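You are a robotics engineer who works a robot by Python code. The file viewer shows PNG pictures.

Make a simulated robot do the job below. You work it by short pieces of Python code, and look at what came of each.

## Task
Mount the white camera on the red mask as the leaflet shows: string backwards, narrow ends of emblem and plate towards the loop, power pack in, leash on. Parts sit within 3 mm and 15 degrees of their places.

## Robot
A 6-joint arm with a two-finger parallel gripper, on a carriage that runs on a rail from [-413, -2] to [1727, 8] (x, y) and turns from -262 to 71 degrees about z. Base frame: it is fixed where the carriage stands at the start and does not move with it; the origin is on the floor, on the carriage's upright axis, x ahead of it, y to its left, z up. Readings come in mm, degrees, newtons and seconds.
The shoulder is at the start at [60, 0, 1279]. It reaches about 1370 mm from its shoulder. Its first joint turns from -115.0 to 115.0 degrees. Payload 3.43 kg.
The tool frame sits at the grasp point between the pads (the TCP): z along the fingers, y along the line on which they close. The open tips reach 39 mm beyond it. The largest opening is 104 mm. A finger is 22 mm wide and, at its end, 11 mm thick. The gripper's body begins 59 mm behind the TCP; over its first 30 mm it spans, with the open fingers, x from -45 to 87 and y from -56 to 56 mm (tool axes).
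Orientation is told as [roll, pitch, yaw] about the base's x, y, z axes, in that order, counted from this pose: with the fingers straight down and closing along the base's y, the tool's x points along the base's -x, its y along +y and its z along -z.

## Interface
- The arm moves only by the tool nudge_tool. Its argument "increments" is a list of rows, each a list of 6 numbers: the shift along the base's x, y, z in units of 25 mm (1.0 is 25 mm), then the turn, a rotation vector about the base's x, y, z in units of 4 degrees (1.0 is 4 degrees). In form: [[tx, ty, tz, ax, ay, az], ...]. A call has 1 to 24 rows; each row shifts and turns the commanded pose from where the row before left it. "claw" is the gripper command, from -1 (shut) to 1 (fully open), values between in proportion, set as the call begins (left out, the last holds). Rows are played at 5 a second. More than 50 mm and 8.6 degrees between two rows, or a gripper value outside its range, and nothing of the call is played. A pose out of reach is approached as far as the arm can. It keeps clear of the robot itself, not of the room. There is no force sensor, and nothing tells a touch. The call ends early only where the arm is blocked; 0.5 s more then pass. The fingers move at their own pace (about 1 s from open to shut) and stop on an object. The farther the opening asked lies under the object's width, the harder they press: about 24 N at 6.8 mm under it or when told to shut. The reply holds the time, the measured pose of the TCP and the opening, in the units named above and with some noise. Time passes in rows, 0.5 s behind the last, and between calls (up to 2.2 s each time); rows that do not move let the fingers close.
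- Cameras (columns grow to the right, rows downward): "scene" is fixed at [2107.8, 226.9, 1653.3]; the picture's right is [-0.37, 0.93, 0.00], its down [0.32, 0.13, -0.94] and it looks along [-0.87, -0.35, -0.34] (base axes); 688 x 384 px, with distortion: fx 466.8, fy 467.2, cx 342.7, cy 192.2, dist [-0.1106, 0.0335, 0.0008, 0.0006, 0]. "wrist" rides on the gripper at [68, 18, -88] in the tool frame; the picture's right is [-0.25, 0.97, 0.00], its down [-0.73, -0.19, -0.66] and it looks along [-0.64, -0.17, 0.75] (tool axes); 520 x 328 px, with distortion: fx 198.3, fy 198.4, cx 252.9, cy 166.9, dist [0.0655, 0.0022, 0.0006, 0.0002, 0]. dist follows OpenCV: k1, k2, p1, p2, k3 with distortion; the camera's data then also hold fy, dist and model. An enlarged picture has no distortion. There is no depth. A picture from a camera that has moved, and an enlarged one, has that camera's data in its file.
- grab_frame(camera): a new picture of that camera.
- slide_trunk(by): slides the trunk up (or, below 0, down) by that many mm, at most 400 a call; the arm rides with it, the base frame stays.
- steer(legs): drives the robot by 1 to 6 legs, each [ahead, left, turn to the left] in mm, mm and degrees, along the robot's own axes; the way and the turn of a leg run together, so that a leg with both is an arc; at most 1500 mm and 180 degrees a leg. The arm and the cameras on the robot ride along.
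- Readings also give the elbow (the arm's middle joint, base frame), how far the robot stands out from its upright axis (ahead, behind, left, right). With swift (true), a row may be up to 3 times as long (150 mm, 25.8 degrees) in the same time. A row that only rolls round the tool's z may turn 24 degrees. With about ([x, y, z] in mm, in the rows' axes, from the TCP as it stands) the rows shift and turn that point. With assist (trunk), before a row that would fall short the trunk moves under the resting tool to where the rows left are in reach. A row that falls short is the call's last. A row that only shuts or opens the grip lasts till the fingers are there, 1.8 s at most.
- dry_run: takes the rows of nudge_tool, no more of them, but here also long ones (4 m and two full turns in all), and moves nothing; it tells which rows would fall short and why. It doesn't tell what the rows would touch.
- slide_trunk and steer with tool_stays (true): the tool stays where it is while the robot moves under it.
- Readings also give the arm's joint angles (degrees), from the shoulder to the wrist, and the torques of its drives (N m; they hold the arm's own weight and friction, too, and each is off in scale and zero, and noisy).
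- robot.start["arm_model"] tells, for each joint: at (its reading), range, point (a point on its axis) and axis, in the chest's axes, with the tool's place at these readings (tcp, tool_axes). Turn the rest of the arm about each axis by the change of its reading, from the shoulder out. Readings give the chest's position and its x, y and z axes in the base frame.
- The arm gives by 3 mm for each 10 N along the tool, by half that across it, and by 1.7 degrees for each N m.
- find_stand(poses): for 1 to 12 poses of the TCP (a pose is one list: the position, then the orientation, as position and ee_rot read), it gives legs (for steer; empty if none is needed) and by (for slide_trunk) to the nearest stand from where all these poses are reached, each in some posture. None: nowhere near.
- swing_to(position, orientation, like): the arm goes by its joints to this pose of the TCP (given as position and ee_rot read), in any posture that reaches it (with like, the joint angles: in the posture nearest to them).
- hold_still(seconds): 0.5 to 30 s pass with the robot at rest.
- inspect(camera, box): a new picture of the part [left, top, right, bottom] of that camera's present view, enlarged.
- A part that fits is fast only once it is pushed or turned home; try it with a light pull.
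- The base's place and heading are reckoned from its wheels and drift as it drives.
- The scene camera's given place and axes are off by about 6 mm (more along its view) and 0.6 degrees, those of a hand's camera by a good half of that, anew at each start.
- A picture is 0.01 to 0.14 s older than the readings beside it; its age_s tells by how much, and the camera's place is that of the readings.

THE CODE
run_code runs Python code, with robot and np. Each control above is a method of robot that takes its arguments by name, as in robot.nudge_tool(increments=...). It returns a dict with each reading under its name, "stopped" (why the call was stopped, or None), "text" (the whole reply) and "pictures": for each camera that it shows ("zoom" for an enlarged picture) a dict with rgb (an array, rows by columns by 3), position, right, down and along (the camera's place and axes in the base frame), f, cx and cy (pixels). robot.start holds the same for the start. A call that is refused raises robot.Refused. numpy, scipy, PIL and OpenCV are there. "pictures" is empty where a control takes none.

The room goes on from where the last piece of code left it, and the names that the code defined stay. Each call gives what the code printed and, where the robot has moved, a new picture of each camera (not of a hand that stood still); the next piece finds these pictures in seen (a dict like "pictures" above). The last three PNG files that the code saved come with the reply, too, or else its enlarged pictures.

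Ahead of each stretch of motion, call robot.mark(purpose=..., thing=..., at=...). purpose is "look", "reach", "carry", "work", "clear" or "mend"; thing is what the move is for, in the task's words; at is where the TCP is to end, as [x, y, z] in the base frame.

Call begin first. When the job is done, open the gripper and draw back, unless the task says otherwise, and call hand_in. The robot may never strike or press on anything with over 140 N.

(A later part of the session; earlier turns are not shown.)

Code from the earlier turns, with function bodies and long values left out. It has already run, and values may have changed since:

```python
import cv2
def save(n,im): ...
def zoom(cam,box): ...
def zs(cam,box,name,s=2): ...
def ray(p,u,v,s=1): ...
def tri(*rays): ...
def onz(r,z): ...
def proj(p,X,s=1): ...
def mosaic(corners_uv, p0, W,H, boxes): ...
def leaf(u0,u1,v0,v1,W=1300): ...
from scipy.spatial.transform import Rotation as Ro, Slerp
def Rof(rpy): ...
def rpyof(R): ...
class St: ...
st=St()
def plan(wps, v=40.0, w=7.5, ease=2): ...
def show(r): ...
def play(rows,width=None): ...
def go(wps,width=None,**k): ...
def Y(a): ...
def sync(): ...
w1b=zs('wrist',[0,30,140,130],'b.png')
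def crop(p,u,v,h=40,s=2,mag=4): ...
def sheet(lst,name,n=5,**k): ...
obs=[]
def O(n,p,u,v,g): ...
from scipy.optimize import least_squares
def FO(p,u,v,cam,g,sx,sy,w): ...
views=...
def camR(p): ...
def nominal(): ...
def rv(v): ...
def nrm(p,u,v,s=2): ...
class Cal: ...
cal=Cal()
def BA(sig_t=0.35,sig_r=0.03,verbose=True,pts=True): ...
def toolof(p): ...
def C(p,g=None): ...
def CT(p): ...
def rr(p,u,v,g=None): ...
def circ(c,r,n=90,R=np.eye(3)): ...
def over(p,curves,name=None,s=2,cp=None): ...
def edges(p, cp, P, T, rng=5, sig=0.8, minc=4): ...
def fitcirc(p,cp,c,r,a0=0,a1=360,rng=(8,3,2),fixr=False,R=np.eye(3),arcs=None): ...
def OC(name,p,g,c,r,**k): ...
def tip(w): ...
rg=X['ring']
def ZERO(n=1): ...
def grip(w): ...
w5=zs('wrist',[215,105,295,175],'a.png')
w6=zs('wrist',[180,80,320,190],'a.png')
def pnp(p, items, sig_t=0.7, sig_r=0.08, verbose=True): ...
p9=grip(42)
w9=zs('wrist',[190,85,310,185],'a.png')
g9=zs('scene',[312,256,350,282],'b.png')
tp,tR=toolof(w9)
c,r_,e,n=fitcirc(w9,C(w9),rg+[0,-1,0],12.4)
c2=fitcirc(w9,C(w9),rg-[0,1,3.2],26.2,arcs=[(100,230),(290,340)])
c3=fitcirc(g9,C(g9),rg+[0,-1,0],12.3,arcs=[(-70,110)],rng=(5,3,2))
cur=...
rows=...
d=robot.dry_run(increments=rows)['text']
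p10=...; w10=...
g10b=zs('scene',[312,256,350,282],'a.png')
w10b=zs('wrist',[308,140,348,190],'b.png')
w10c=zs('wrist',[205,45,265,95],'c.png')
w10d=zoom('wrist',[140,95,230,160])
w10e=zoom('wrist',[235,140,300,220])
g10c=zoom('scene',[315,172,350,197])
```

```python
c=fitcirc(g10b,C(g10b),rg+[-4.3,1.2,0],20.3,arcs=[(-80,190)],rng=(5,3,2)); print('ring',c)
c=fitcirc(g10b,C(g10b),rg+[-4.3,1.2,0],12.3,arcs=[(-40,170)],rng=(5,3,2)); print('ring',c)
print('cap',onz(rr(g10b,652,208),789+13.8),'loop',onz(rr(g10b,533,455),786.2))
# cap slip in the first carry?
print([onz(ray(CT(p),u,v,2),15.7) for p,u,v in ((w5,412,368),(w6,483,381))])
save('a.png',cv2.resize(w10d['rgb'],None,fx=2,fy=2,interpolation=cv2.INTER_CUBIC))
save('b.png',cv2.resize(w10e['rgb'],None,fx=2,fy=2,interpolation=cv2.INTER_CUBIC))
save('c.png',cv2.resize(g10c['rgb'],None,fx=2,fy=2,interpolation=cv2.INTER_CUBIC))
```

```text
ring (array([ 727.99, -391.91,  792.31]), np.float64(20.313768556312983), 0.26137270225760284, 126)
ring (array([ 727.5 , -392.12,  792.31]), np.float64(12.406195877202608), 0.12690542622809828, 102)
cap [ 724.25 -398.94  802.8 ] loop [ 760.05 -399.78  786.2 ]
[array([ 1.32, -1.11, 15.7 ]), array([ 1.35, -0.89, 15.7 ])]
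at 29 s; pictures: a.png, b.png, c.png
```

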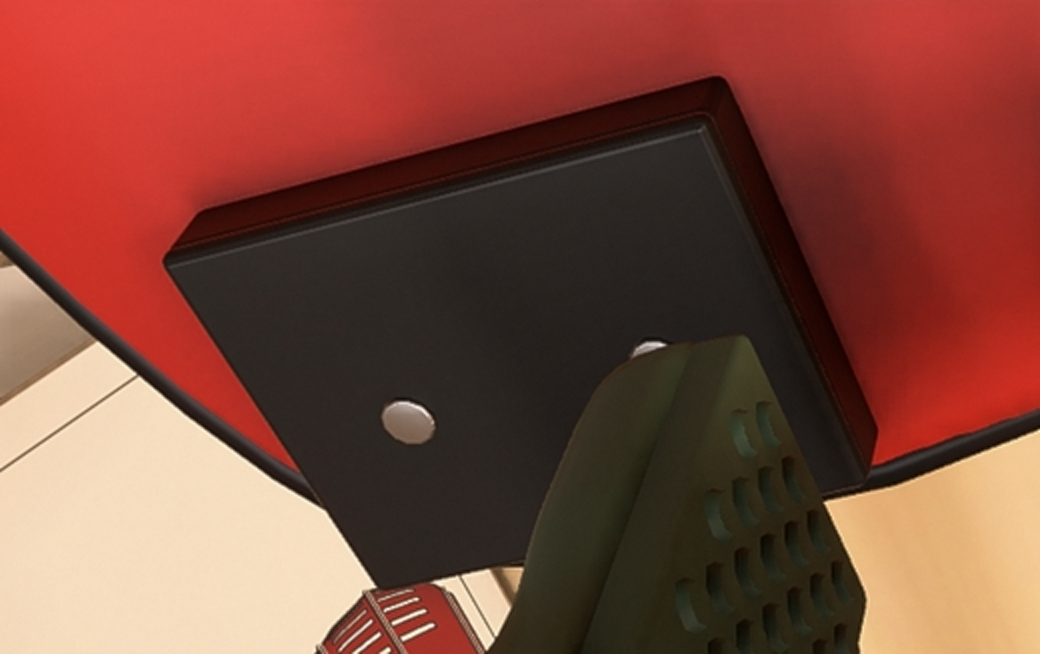

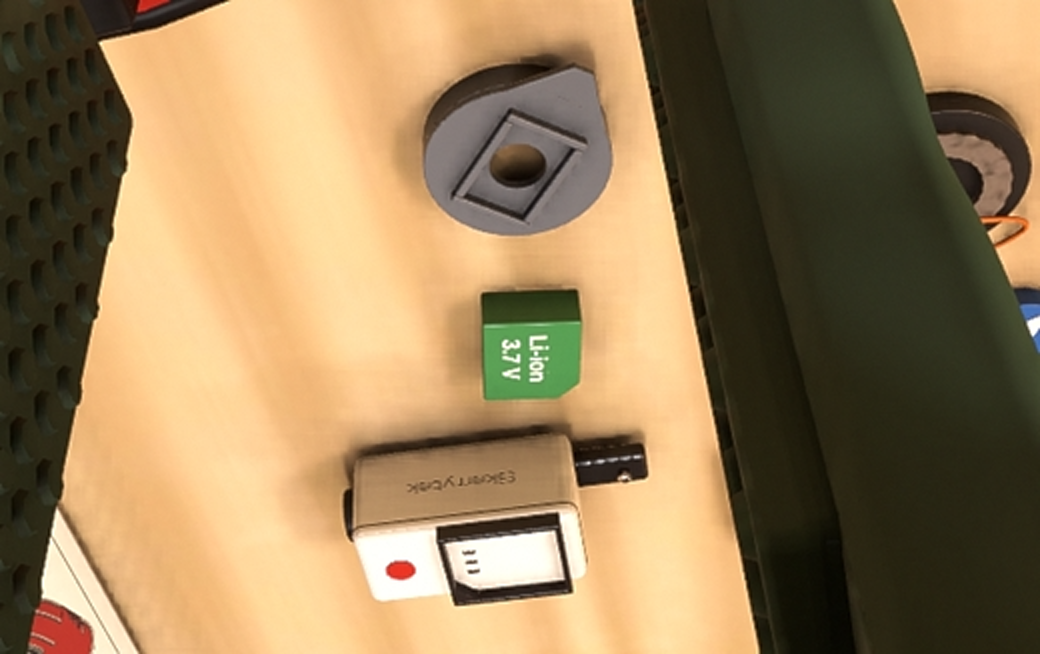

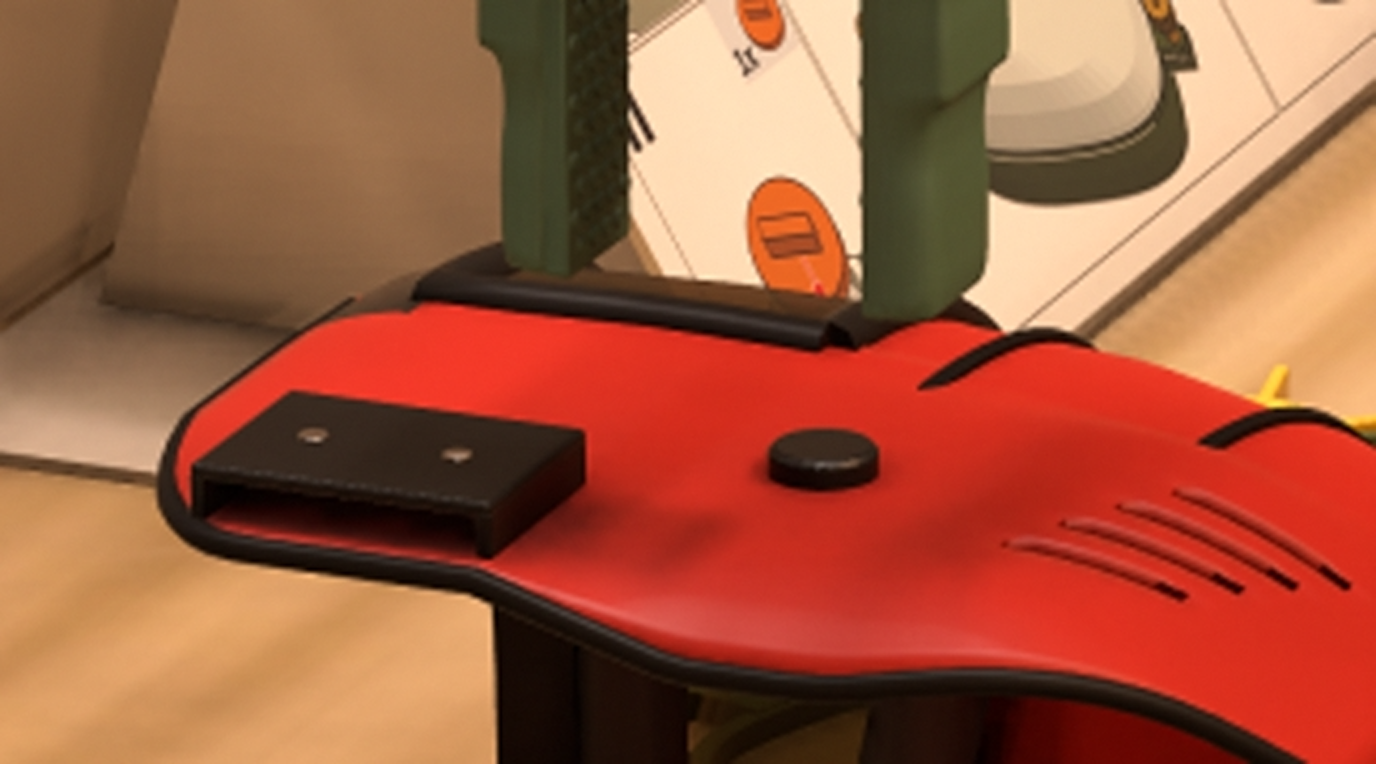

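```python
views['W10']=(w10,p10)
c,r_=OC('stud',w10c,'W10',cal.X['stud'],6.0,rng=(6,3,2))
O('riv1',w10d,408,421,'W10');O('hole',w10e,517,166,'W10');O('peg',w10e,625,476,'W10');O('etip',w10b,581,501,'W10')
O('hc1',w10d,167,263,'W10');O('hc1',g10c,294,393,'S');O('hc1',w1b,45,472,'W1')
O('hc2',w10d,707,120,'W10');O('hc2',g10c,584,432,'S');O('hc2',w1b,168,399,'W1')
FO(w10d,748,334,'w','W10',1,-1,42.0);FO(w10d,867,600,'w','W10',-1,-1,42.0);FO(w10,740,346,'w','W10',1,1,42.0)
FO(g10c,567,276,'s','W10',-1,-1,42.0);FO(g10c,630,233,'s','W10',1,-1,42.0);FO(g10c,863,316,'s','W10',-1,1,42.0)
BA(sig_t=0.6,sig_r=0.05)
rg2=np.array([727.8,-392.0,792.3])
aL=float(np.degrees(np.arctan2(-399.8+392,760.05-727.8))); print(aL)
rows=plan([([530,-478,1060],Y(-2)),([640,-432,985],Y(-8)),([722,-394,880],Y(aL)),(np.r_[rg2[:2],838]+[1,-0.7,0],Y(aL))],v=42,ease=2)
d=robot.dry_run(increments=rows)['text']; print(len(rows),d)
if 'every row' in d:
    robot.mark(purpose='mend',thing='black ring with the string',at=[rg2[0],rg2[1],812])
    p11=play(rows,width=60)
    w11=zs('wrist',[170,60,330,180],'a.png')
    g11=zs('scene',[312,254,350,282],'b.png')
    print(toolof(w11)[0])
```

```text
stud W10 [ 438.97 -488.3   995.33] 6.7 0.15 120
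cost 40.13920239942024 n 222 100
wrist [-2.86  2.96  5.11 -0.06  0.15 -0.13] [0.26 0.21 0.59 0.09 0.08 0.09]
scene [-9.47  9.48 -5.88 -0.3  -0.18  0.16] [3.03 3.62 2.26 0.12 0.1  0.08]
old [-1.44  0.68  0.03] finger [0.01 0.56] tips [19.6, 42.0, 72, 104.1] [23.91 27.84 33.29 38.88] [0.59 0.57 0.56 0.5 ]
W0 [-0.04  0.01  0.   -0.02  0.08  0.01] [ 394.15  -19.25 1396.44] [395.3, -18.9, 1397.2]
W1 [-0.08  0.05 -0.11  0.01 -0.01 -0.01] [ 539.61 -186.08 1222.25] [540.8, -187.1, 1223.1]
W2 [-0.19  0.36  0.63 -0.01 -0.04  0.02] [ 541.33 -185.82  963.32] [542.1, -186.6, 963.6]
W3 [ 0.18 -0.29  0.17 -0.02  0.01  0.02] [ 715.25 -383.57  948.49] [714.4, -383.5, 948.6]
W4 [-0.02 -0.55  0.2  -0.    0.01 -0.01] [ 805.47 -388.1   846.74] [806.0, -389.2, 846.5]
W10 [ 0.09  0.45 -0.98  0.05 -0.03 -0.  ] [ 467.18 -486.76 1059.43] [467.7, -488.0, 1059.6]
cap [ 805.18 -387.59  793.86] [0.45 0.47 0.78]
etip [ 787.21 -361.18  788.89] [0.44 0.46 0.77]
hc1 [ 455.37 -561.81 1000.61] [0.47 0.52 0.78]
hc2 [ 455.12 -516.81 1000.19] [0.45 0.48 0.75]
hole [ 687.21 -505.47  792.33] [0.45 0.49 0.75]
peg [ 825.29 -498.14  793.29] [0.49 0.53 0.79]
ring [ 731.48 -392.85  792.43] [0.43 0.44 0.73]
riv1 [ 472.69 -550.54 1001.42] [0.46 0.5  0.76]
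riv2 [ 472.57 -528.81 1001.31] [0.49 0.51 0.76]
scA [ 508.24 -387.5   795.17] [0.45 0.5  0.77]
scB [ 509.16 -597.55  795.65] [0.62 0.74 0.96]
scC [ 508.65 -482.57  827.79] [0.43 0.53 0.77]
scD [ 283.08 -388.24  795.66] [0.75 0.85 1.16]
stud [ 438.42 -487.58  996.35] [0.44 0.46 0.75]
(('cap', 'W1'), array([0.4, 2.8]), 0.9)
(('f', 'w', 'W3', 1, 1), array([0.1, 3.9]), 0.19)
(('f', 's', 'W2', 1, -1), array([ 0.2, -5. ]), 1.75)
(('f', 's', 'W2', -1, 1), array([-1.4,  2.6]), 1.03)
(('f', 'w', 'W10', 1, -1), array([-2.7, -1.1]), 0.18)
-13.59648186609766
12 every row is in reach
t 31.9 pos [729.2, -390.9, 836.1] rot [0.0, 0.2, -13.6] w 59.8 stopped None
  cmd [ 728.8 -392.7  838. ] [  0.    0.  -13.6] q [-8.2, 47.5, 0.0, 108.7, -0.1, 23.9, -14.1] tau [0.78, -42.78, 0.15, -5.64, 0.03, 0.0, -0.02]
[ 729.31 -391.4   836.27]
at 32 s; pictures: scene, wrist, a.png, b.png
```

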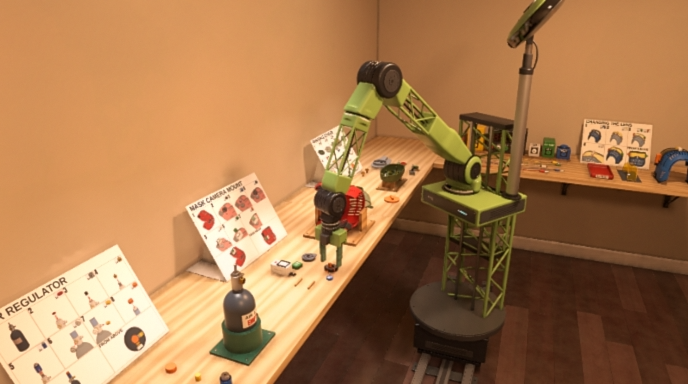

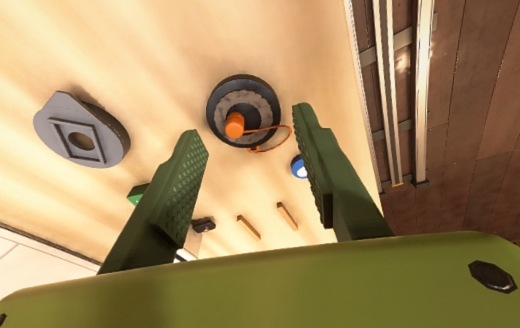

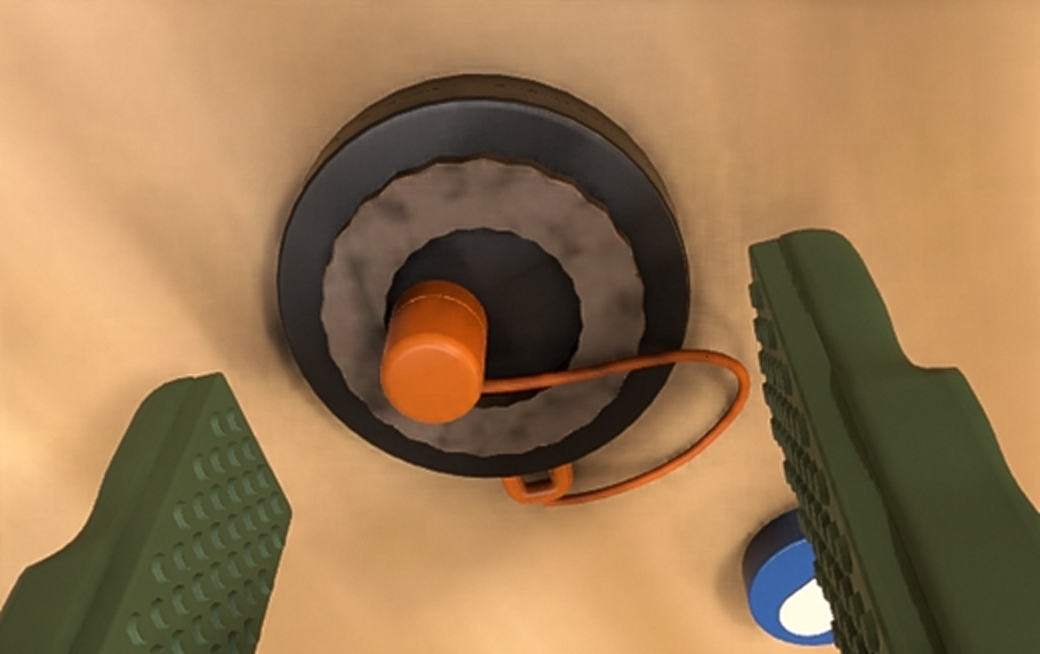

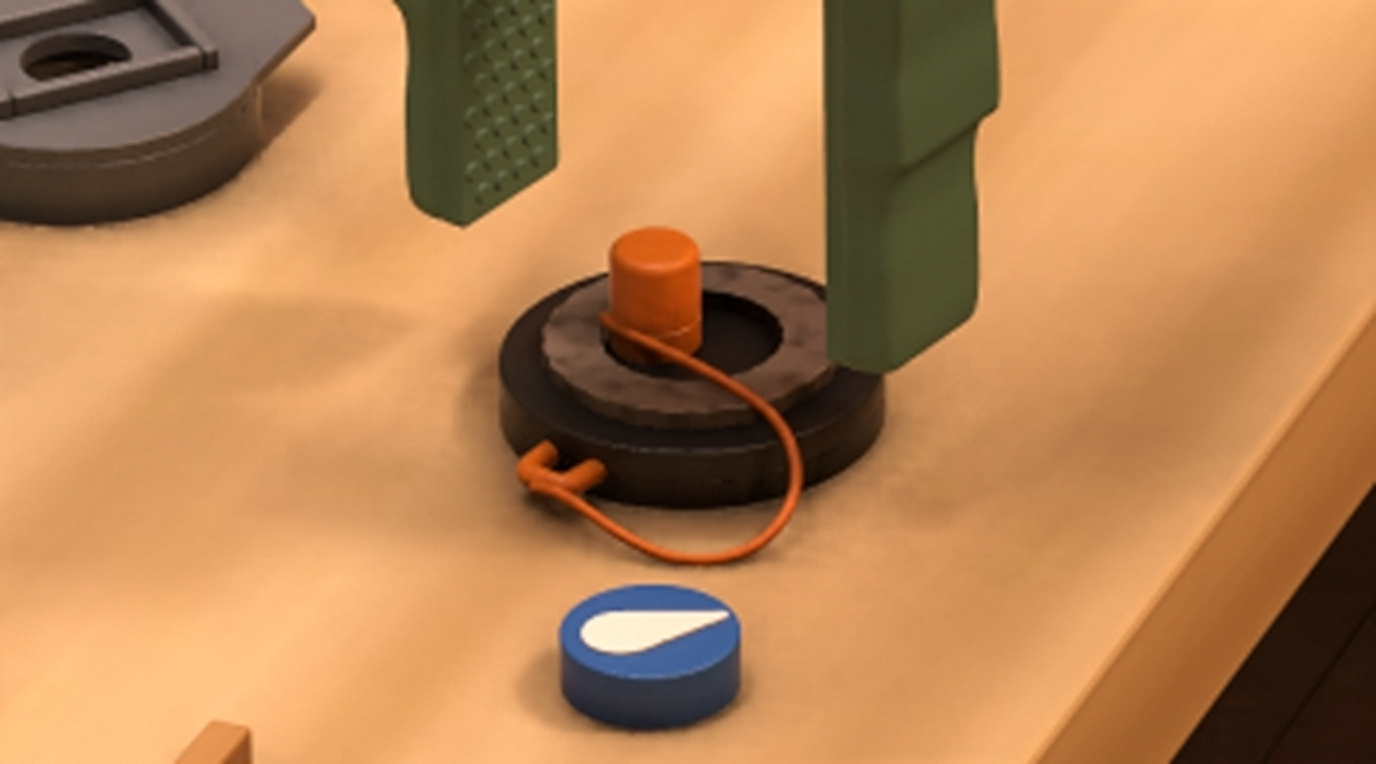

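```python
tp,tR=toolof(w11)
for u,v,z in ((650,360,792),(700,355,789),(744,385,785)):
    P=onz(rr(w11,u,v),z); print(tR.T@(P-tp))
c,r_,e,n=fitcirc(w11,C(w11),rg2,20.3,rng=(6,3,2)); print('ring seen',c,r_,e,'in tool',tR.T@(c-tp))
lp=onz(rr(w11,541,497),786.2); aL=float(np.degrees(np.arctan2(lp[1]-c[1],lp[0]-c[0]))); print(aL)
tgt=np.r_[c[:2],812.0]
robot.mark(purpose='mend',thing='black ring with the string',at=list(tgt))
p12=go([(st.p+(tgt-tp),Y(aL))],v=12)
p12=grip(47)
w12=zs('wrist',[190,85,310,185],'a.png')
print(toolof(w12)[0])
p13=go([(st.p+[0,0,11],st.R)],v=7)
w13=zs('wrist',[190,85,310,185],'b.png')
g13=zs('scene',[312,254,350,282],'c.png')
```

```text
[-7.89 17.65 44.25]
[-10.54  24.12  47.25]
[-19.08  29.43  51.24]
ring seen [ 726.06 -392.44  792.3 ] 20.258645182104384 0.474091154653541 in tool [ 2.87 -1.75 43.97]
-14.875931223532016
t 33.4 pos [725.1, -392.5, 813.3] rot [-0.1, 0.0, -14.9] w 59.8 stopped None
  cmd [ 725.56 -393.74  813.73] [  0.     0.   -14.88] q [-8.0, 49.1, 0.0, 109.3, -0.1, 21.7, -12.9] tau [0.27, -42.5, 0.27, -4.96, -0.13, -0.02, 0.0]
t 34.4 pos [725.1, -392.5, 813.0] rot [-0.1, 0.0, -14.9] w 52.8 stopped None
  cmd [ 725.56 -393.74  813.73] [  0.     0.   -14.88] q [-8.0, 49.1, 0.0, 109.3, -0.1, 21.7, -12.9] tau [0.57, -42.52, 0.38, -5.19, -0.1, 0.08, 0.03]
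[ 724.11 -393.24  813.17]
t 35.5 pos [724.1, -392.3, 823.0] rot [-0.1, 0.1, -14.9] w 52.8 stopped None
  cmd [ 725.56 -393.74  824.73] [  0.     0.   -14.88] q [-8.0, 48.3, 0.0, 109.2, -0.1, 22.5, -12.9] tau [0.96, -42.88, 0.21, -5.17, -0.13, 0.17, -0.02]
at 36 s; pictures: scene, wrist, a.png, b.png, c.png
```

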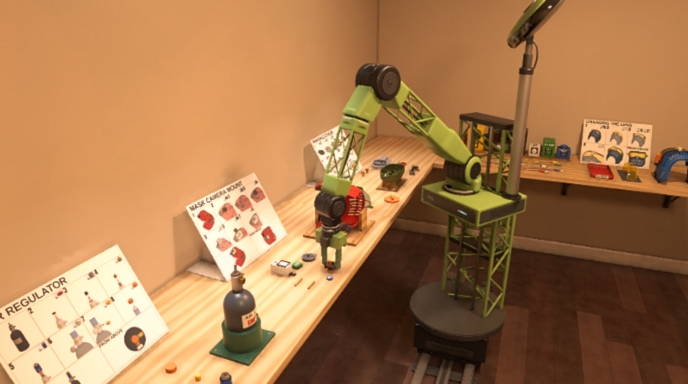

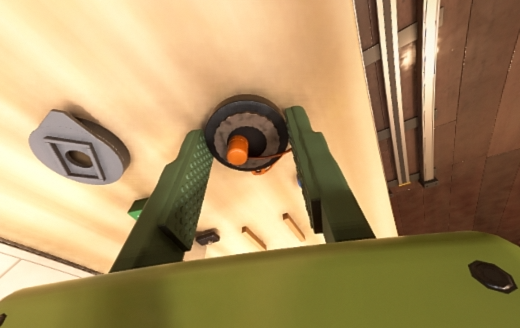

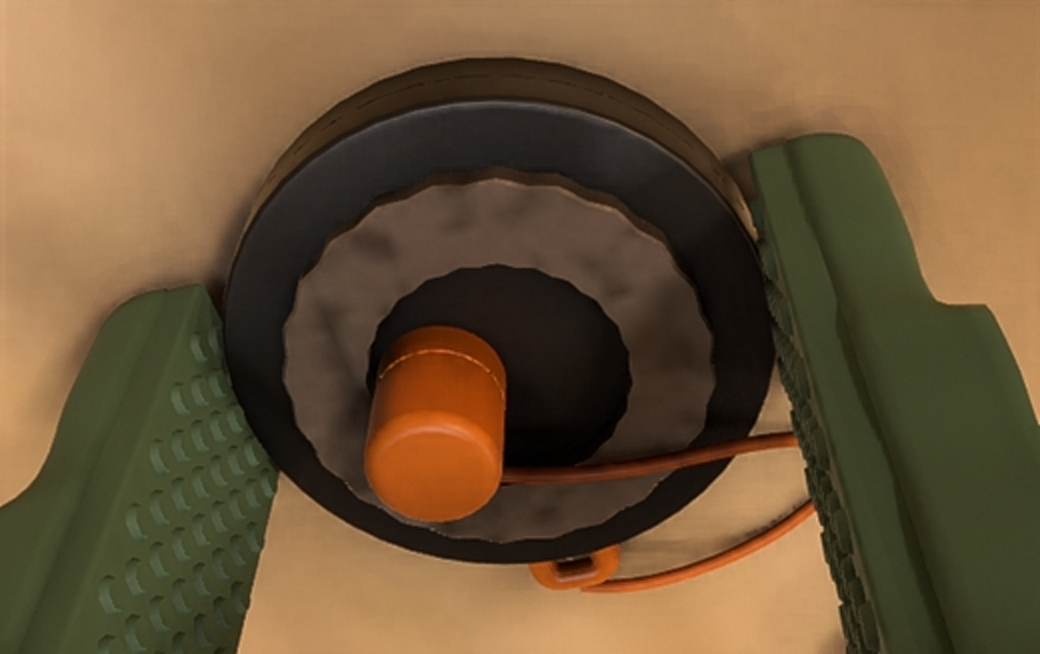

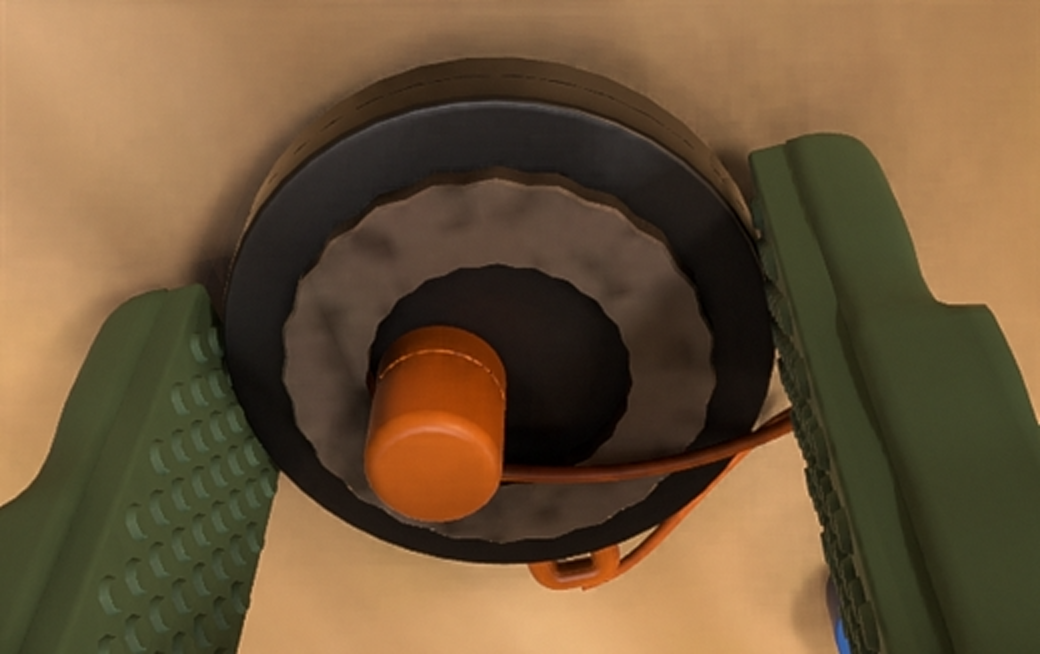

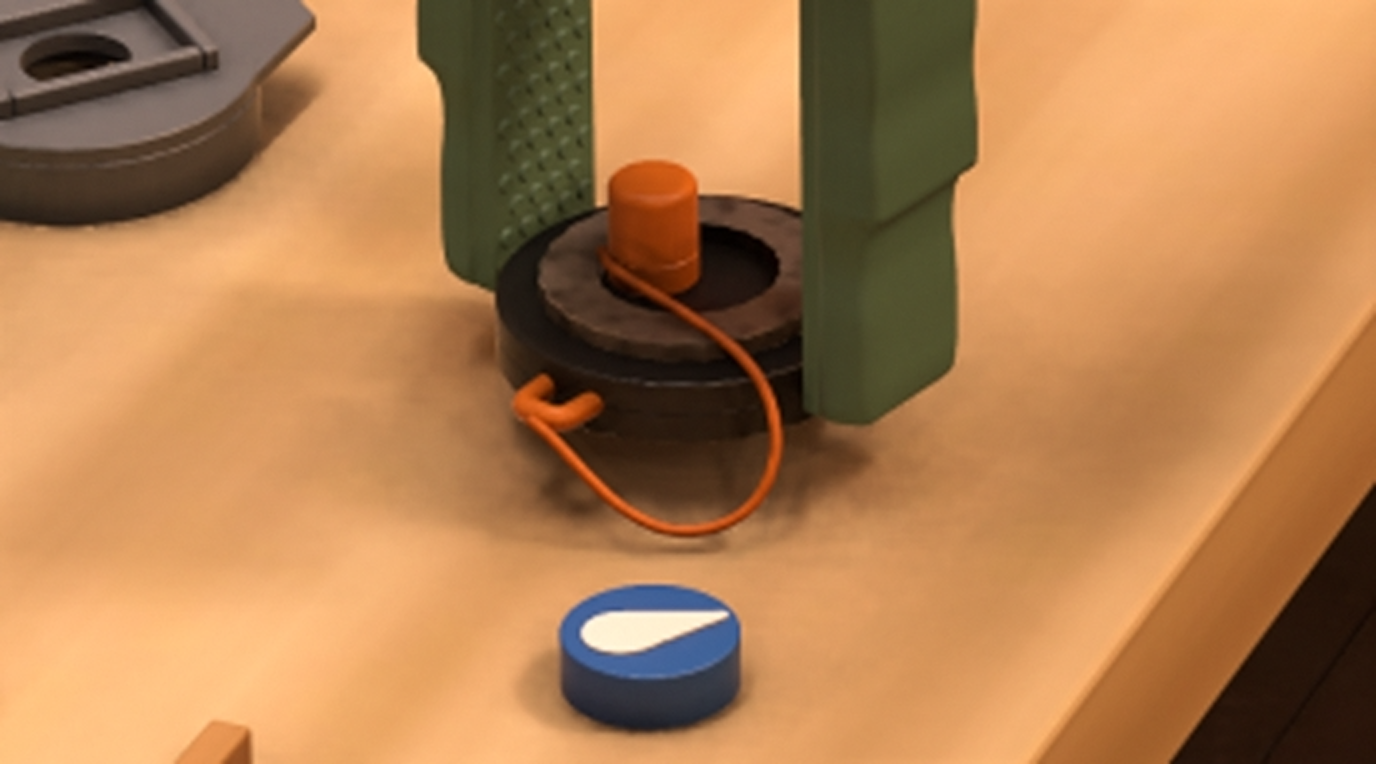

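```python
def fitT(p,c,r,**k): return fitcirc(p,CT(p),c,r,**k)
print(fitT(w12,[-2,0,20.8],20.3,rng=(10,4,2)),fitT(w13,[-2,0,20.8],20.3,rng=(10,4,2)))
rows=plan([([724,-395,865],Y(-14)),([630,-440,1005],Y(-8)),([535,-480,1066],Y(-2)),([468,-488.5,1058],Y(0.2))],v=26,ease=3)
d=robot.dry_run(increments=rows)['text']; print(len(rows),d)
if 'every row' in d:
    robot.mark(purpose='carry',thing='black ring with the string',at=[437,-487.6,1025])
    p14=play(rows)
    w14=zs('wrist',[140,35,330,190],'a.png')
    g14=zs('scene',[315,168,355,198],'b.png')
    print(toolof(w14)[0])
```

```text
(array([-1.64, -0.  , 20.8 ]), np.float64(20.259866326837056), 0.5824831275540091, 113) (array([-1.63, -0.01, 20.8 ]), np.float64(20.260559997735857), 0.5619639353702495, 114)
19 every row is in reach
t 39.6 pos [468.1, -488.4, 1058.0] rot [-0.1, -0.2, 0.3] w 52.8 stopped None
  cmd [ 468.  -488.5 1058. ] [0.  0.  0.2] q [11.4, 24.2, 0.0, 122.5, 0.1, 33.1, -47.7] tau [0.89, -29.62, 0.36, -6.99, -0.06, 0.19, 0.02]
[ 466.63 -488.84 1056.68]
at 40 s; pictures: scene, wrist, a.png, b.png
```

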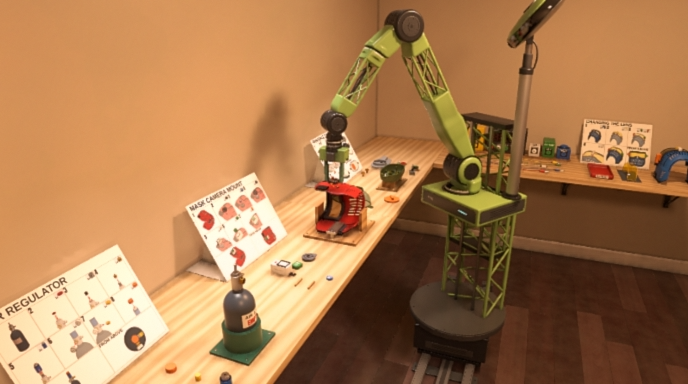

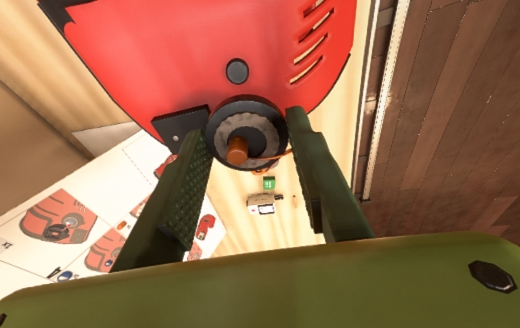

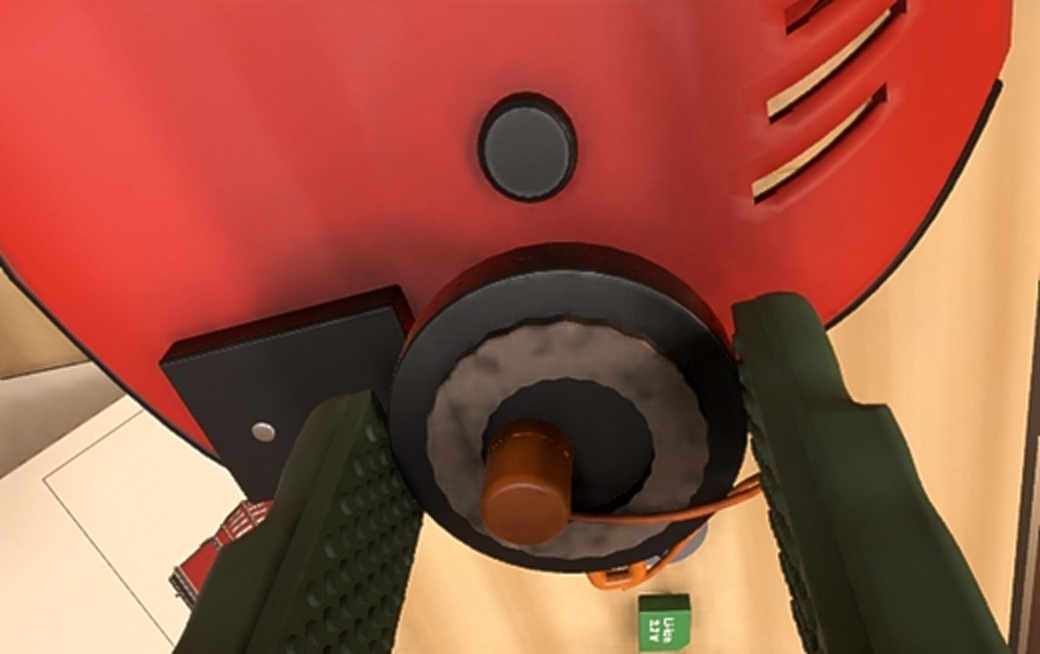

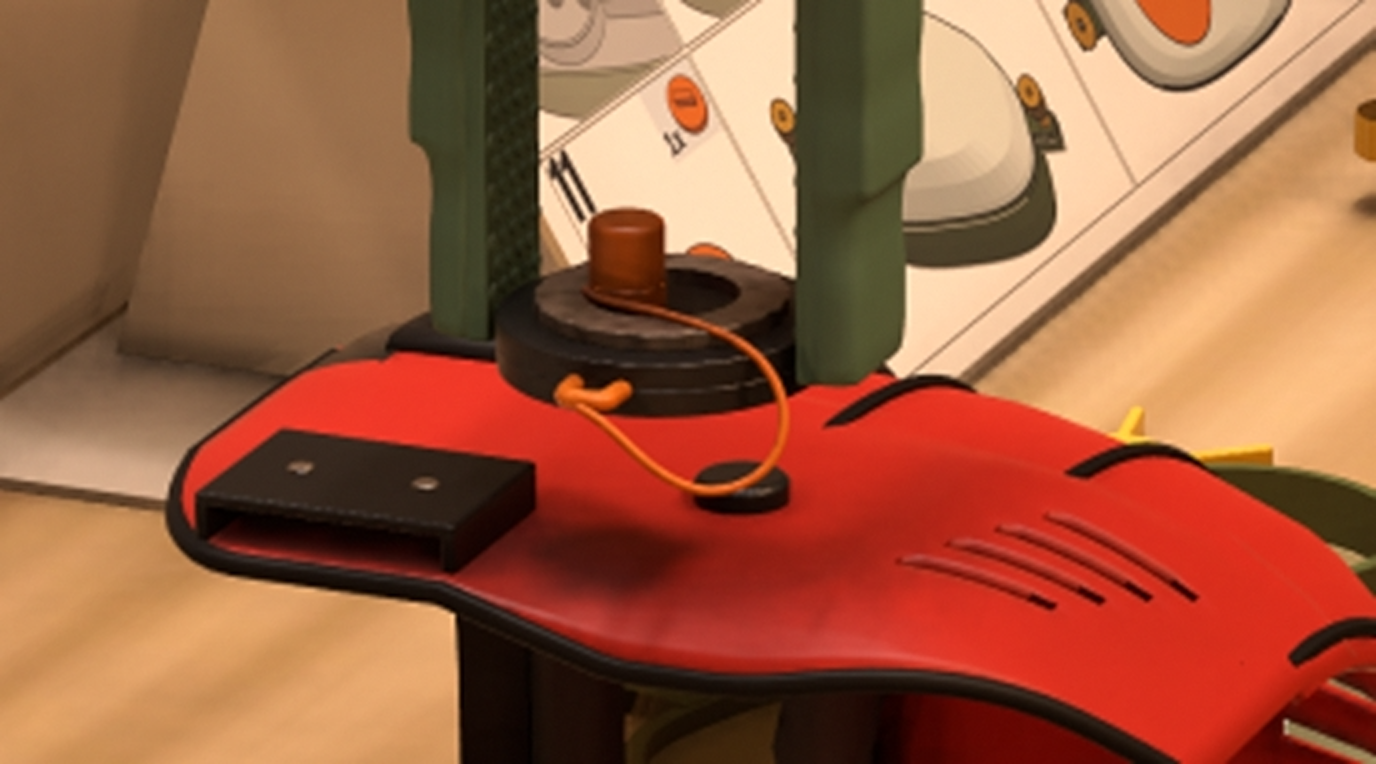

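```python
views['W14']=(w14,p14)
w14c=zoom('wrist',[210,48,265,95])
OC('stud',w14c,'W14',cal.X['stud'],6.7,rng=(10,3,2))
O('riv1',w14,263,432,'W14');O('hc1',w14,162,361,'W14');O('hc2',w14,392,302,'W14')
O('v1',w14,755,203,'W14');O('v1',w10,781,235,'W10');O('v1',w1b,386,281,'W1')
O('v2',w14,771,123,'W14');O('v2',w10,795,162,'W10');O('v2',w1b,348,221,'W1')
O('v3',w14,788,34,'W14');O('v3',w10,811,80,'W10');O('v3',w1b,309,156,'W1')
FO(w14,372,391,'w','W14',1,-1,52.8);FO(w14,732,305,'w','W14',1,1,52.8);FO(g14,797,381,'s','W14',-1,1,52.8)
BA(sig_t=0.7,sig_r=0.05)
sheet([(o[1],o[2],o[3]) for o in obs if o[0] in('v1','v2','v3','hc1','hc2')],'a.png',h=24,mag=5)
```

```text
stud W14 [ 438.22 -488.17  996.35] 6.56 0.23 120
cost 47.38790893872215 n 261 116
wrist [-2.98  2.91  5.01 -0.08  0.19 -0.09] [0.26 0.2  0.59 0.09 0.08 0.08]
scene [-9.59  7.35 -5.76 -0.37 -0.18  0.15] [3.03 3.5  2.37 0.11 0.09 0.08]
old [-1.58  0.36  0.02] finger [0.01 0.52] tips [19.6, 42.0, 52.8, 72, 104.1] [23.87 27.79 29.33 33.26 38.89] [0.58 0.57 0.67 0.56 0.5 ]
W0 [-0.08 -0.06 -0.06 -0.02  0.08  0.01] [ 394.12  -19.66 1396.5 ] [395.3, -18.9, 1397.2]
W1 [-0.1   0.11 -0.25  0.01 -0.01 -0.01] [ 539.58 -186.38 1222.25] [540.8, -187.1, 1223.1]
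W2 [-0.19  0.26  0.56 -0.01 -0.04  0.01] [ 541.49 -185.9   963.38] [542.1, -186.6, 963.6]
W3 [ 0.18 -0.38  0.05 -0.02  0.01  0.02] [ 715.41 -383.65  948.5 ] [714.4, -383.5, 948.6]
W4 [ 0.08 -0.45  0.09  0.    0.01 -0.01] [ 805.7  -388.1   846.77] [806.0, -389.2, 846.5]
W10 [ 0.09  0.14 -1.47  0.06 -0.04 -0.01] [ 467.34 -487.02 1059.08] [467.7, -488.0, 1059.6]
W14 [-0.08  0.45  0.85 -0.    0.    0.  ] [ 466.69 -488.34 1057.66] [468.1, -488.4, 1058.0]
cap [ 805.44 -387.58  793.96] [0.5 0.5 0.8]
etip [ 787.49 -361.18  788.99] [0.49 0.48 0.79]
hc1 [ 455.5  -561.93 1000.22] [0.44 0.48 0.76]
hc2 [ 455.27 -516.99  999.86] [0.41 0.43 0.73]
hole [ 687.51 -505.47  792.23] [0.48 0.5  0.77]
peg [ 825.56 -498.13  793.33] [0.54 0.55 0.82]
ring [ 731.78 -392.84  792.45] [0.47 0.46 0.75]
riv1 [ 472.86 -550.71 1001.1 ] [0.43 0.46 0.74]
riv2 [ 472.72 -528.97 1000.98] [0.46 0.48 0.75]
scA [ 508.54 -387.52  794.96] [0.47 0.48 0.77]
scB [ 509.46 -597.58  795.28] [0.63 0.72 0.95]
scC [ 508.92 -482.62  827.52] [0.45 0.51 0.77]
scD [ 283.39 -388.29  795.22] [0.76 0.81 1.15]
stud [ 438.65 -487.8   996.05] [0.41 0.42 0.74]
v1 [ 456.58 -453.61  992.19] [0.41 0.42 0.77]
v2 [ 444.95 -449.55  991.79] [0.41 0.42 0.77]
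v3 [ 433.34 -445.48  991.09] [0.42 0.43 0.77]
(('cap', 'W1'), array([0.4, 2.8]), 0.9)
(('f', 'w', 'W3', 1, 1), array([-1.1,  3.5]), 0.18)
(('f', 's', 'W3', 1, -1), array([ 0.4, -2.7]), 0.39)
(('f', 's', 'W2', 1, -1), array([ 0.5, -5.3]), 1.87)
(('f', 'w', 'W14', 1, 1), array([3.7, 0. ]), 0.51)
(('f', 's', 'W14', -1, 1), array([4.5, 1.4]), 0.74)
at 40 s; pictures: a.png
```

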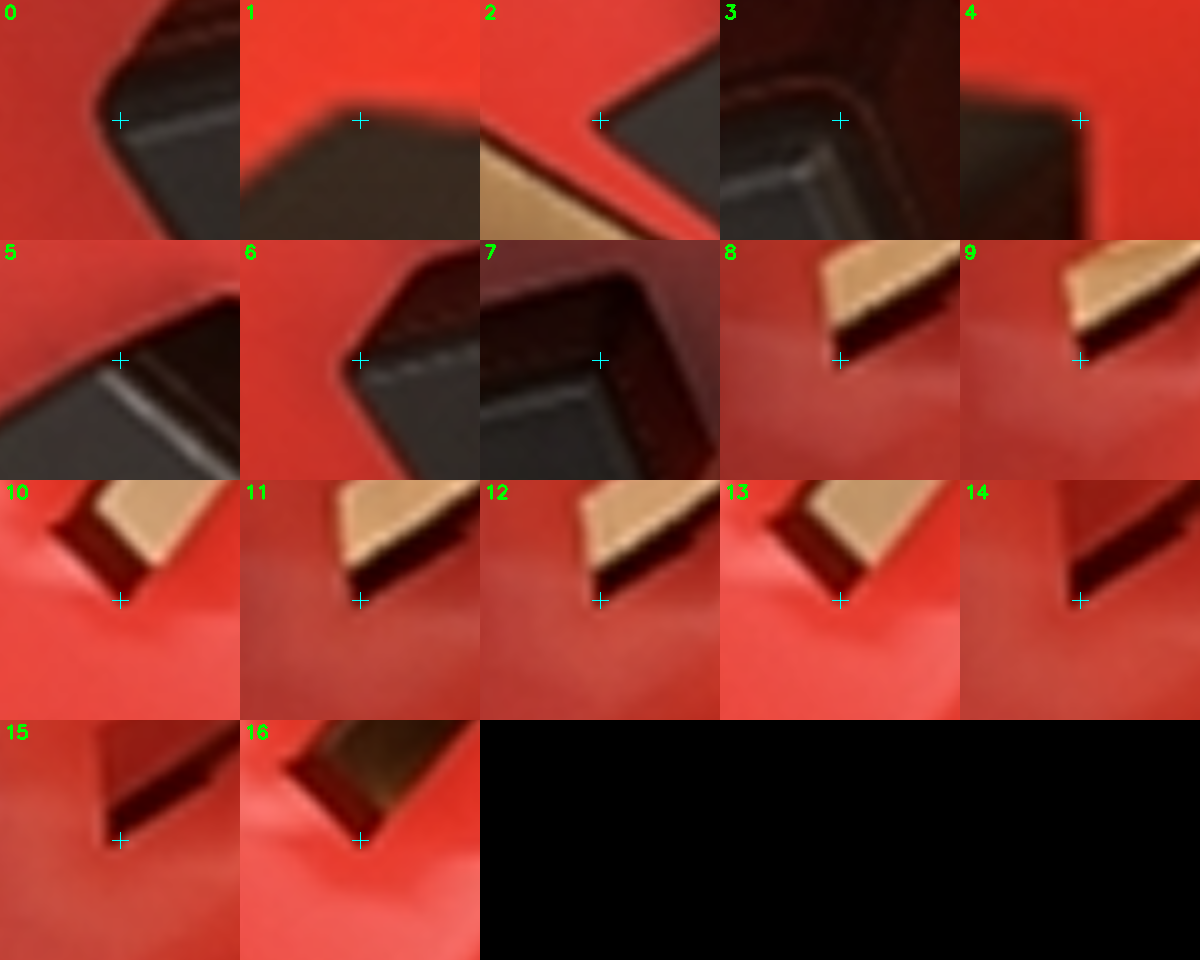

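```python
cur=cal.tool['W14'][0]; off=cur-st.p
ST=cal.X['stud'].copy()
robot.mark(purpose='carry',thing='black ring with the string',at=[437,-487.8,1025.2])
p15=go([(np.array([441,-487.8,1042])-off,Y(0.2)),(np.array([437,-487.8,1032.5])-off,Y(0.2))],v=11)
w15=zs('wrist',[110,40,390,200],'a.png')
g15=zs('scene',[318,174,354,198],'b.png')
print(toolof(w15)[0])
```

```text
t 41.1 pos [435.4, -487.7, 1031.1] rot [-0.1, -0.1, 0.2] w 52.8 stopped None
  cmd [ 438.31 -487.96 1032.84] [0.  0.  0.2] q [13.6, 24.9, 0.0, 126.4, 0.1, 28.5, -49.7] tau [0.46, -29.44, 0.33, -6.27, 0.03, 0.22, -0.02]
[ 435.24 -487.24 1030.71]
at 41 s; pictures: scene, wrist, a.png, b.png
```

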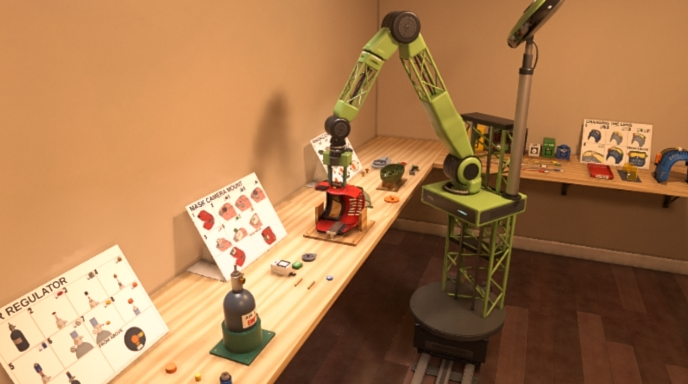

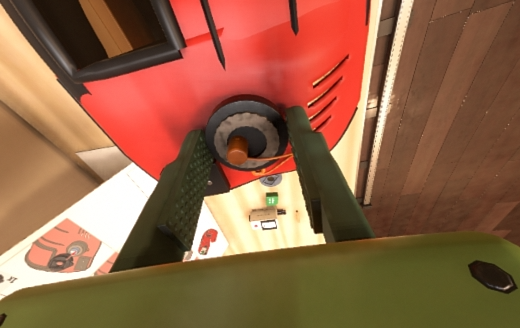

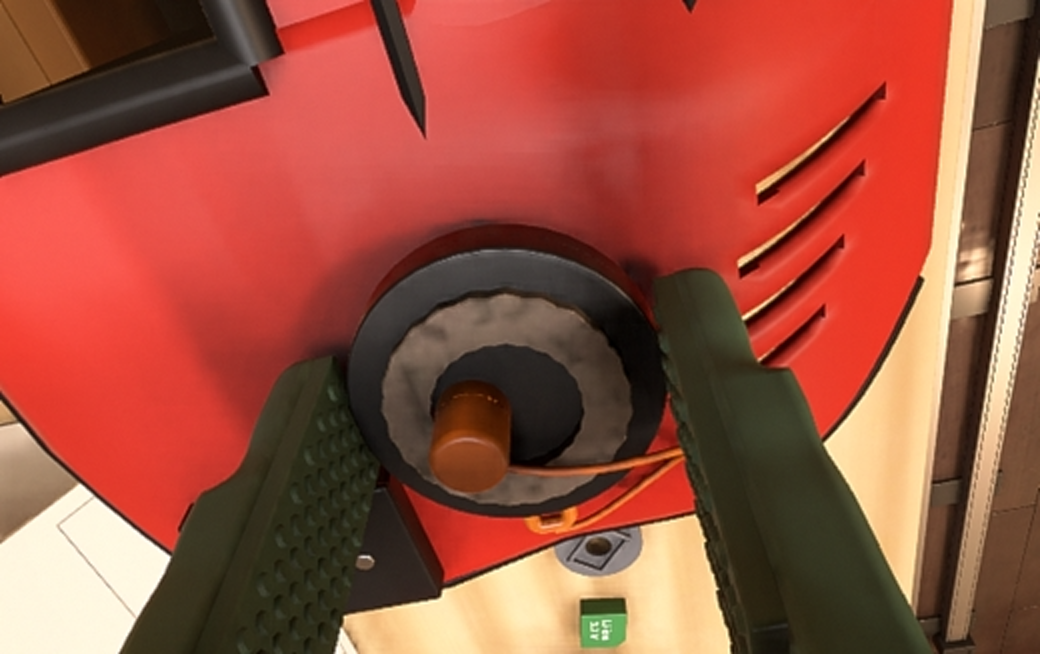

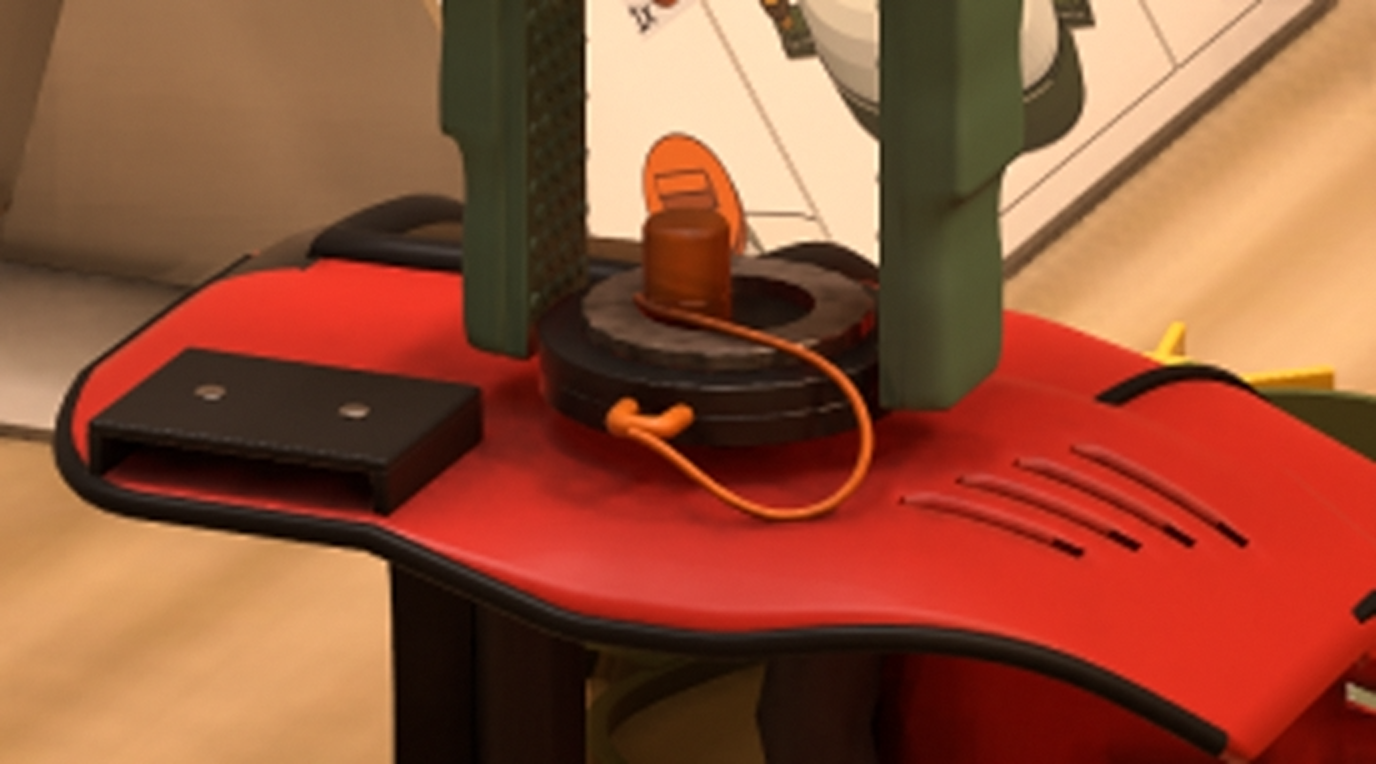

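```python
def locate(p,items,sitems=(),rd=None,verbose=True):
    # items: (pic,name,u,v) wrist views of fixed points; sitems: (pic,tool point,u,v) scene views of points that ride with the tool
    tp,tR=toolof(p)
    if rd is not None:
        tp=(tp+np.array(rd['position']))/2; tR=Ro.from_matrix([tR,Rof(rd['ee_rot'])]).mean().as_matrix()
    def f(x):
        P=tp+x[:3]; R=rv(x[3:])@tR; r=[]
        for q,n,u,v in items:
            Xw=cal.X[n] if isinstance(n,str) else np.array(n)
            c=(R@cal.CR).T@(Xw-P-R@cal.Ct); r.extend((c[:2]/c[2]-nrm(q,u,v))*c[2]/(0.1+c[2]/1500))
        for q,T,u,v in sitems:
            c=cal.SR.T@(P+R@np.array(T)-cal.Sp); r.extend((c[:2]/c[2]-nrm(q,u,v))*c[2]/0.25)
        return np.r_[r,x[:3]/0.7,x[3:]/0.07]
    s=least_squares(f,np.zeros(6))
    if verbose: print('locate',tp+s.x[:3],'d',s.x,'res',s.fun[:-6].round(1),'sd',np.sqrt(np.diag(np.linalg.inv(s.jac.T@s.jac)))[:3])
    return tp+s.x[:3],rv(s.x[3:])@tR
def scirc(g,c,r,**k):
    a=fitcirc(g,C(g),c,r,**k); print('scene circle',a); return tuple(proj(C(g),a[0],2)[0])
w15b=zoom('wrist',[190,85,310,185])
RT=fitT(w15b,[-1.6,0,20.8],20.3,rng=(4,2)); print(RT); RT=RT[0]
tp,tR=toolof(w15)
uv=scirc(g15,tp+tR@RT,20.3,arcs=[(-100,85),(130,180)],rng=(5,3,2))
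uv2=scirc(g15,tp+tR@RT,12.35,arcs=[(30,170)],rng=(5,3,2))
print(uv,uv2)
P,R=locate(w15,[(w15,'v3',741,278),(w15,'riv2',365,562),(w15,'hole',599,546)],[(g15,RT,*uv)],p15)
print('ring at',P+R@RT,'stud',ST)
cur=[circ(P+R@RT,20.3),circ(P+R@RT,12.35),circ(P+R@(RT+[0,0,3.1]),26.3),circ(P+R@(RT+[0,0,12.2]),26.3),circ(ST,8)]
over(g15,cur,'a.png');
```

```text
(array([-1.67, -0.01, 20.8 ]), np.float64(20.2267593833171), 0.7284719034858697, 109)
scene circle (array([ 436.04, -487.61, 1009.92]), np.float64(20.492214763136136), 0.2908082979652469, 110)
scene circle (array([ 435.28, -488.17, 1009.92]), np.float64(12.446678991818265), 0.024194575233042147, 66)
(np.float64(727.4731920915112), np.float64(305.1177225944185)) (np.float64(725.8492839637847), np.float64(302.9837714995375))
locate [ 435.3  -487.41 1031.28] d [-0.02  0.06  0.38 -0.02 -0.07 -0.07] res [ 0.8  0.4 -1.5 -0.2 -0.3  1.1 -1.  -0.9] sd [0.17 0.13 0.19]
ring at [ 437.03 -487.46 1010.49] stud [ 438.65 -487.8   996.05]
at 41 s; pictures: a.png
```

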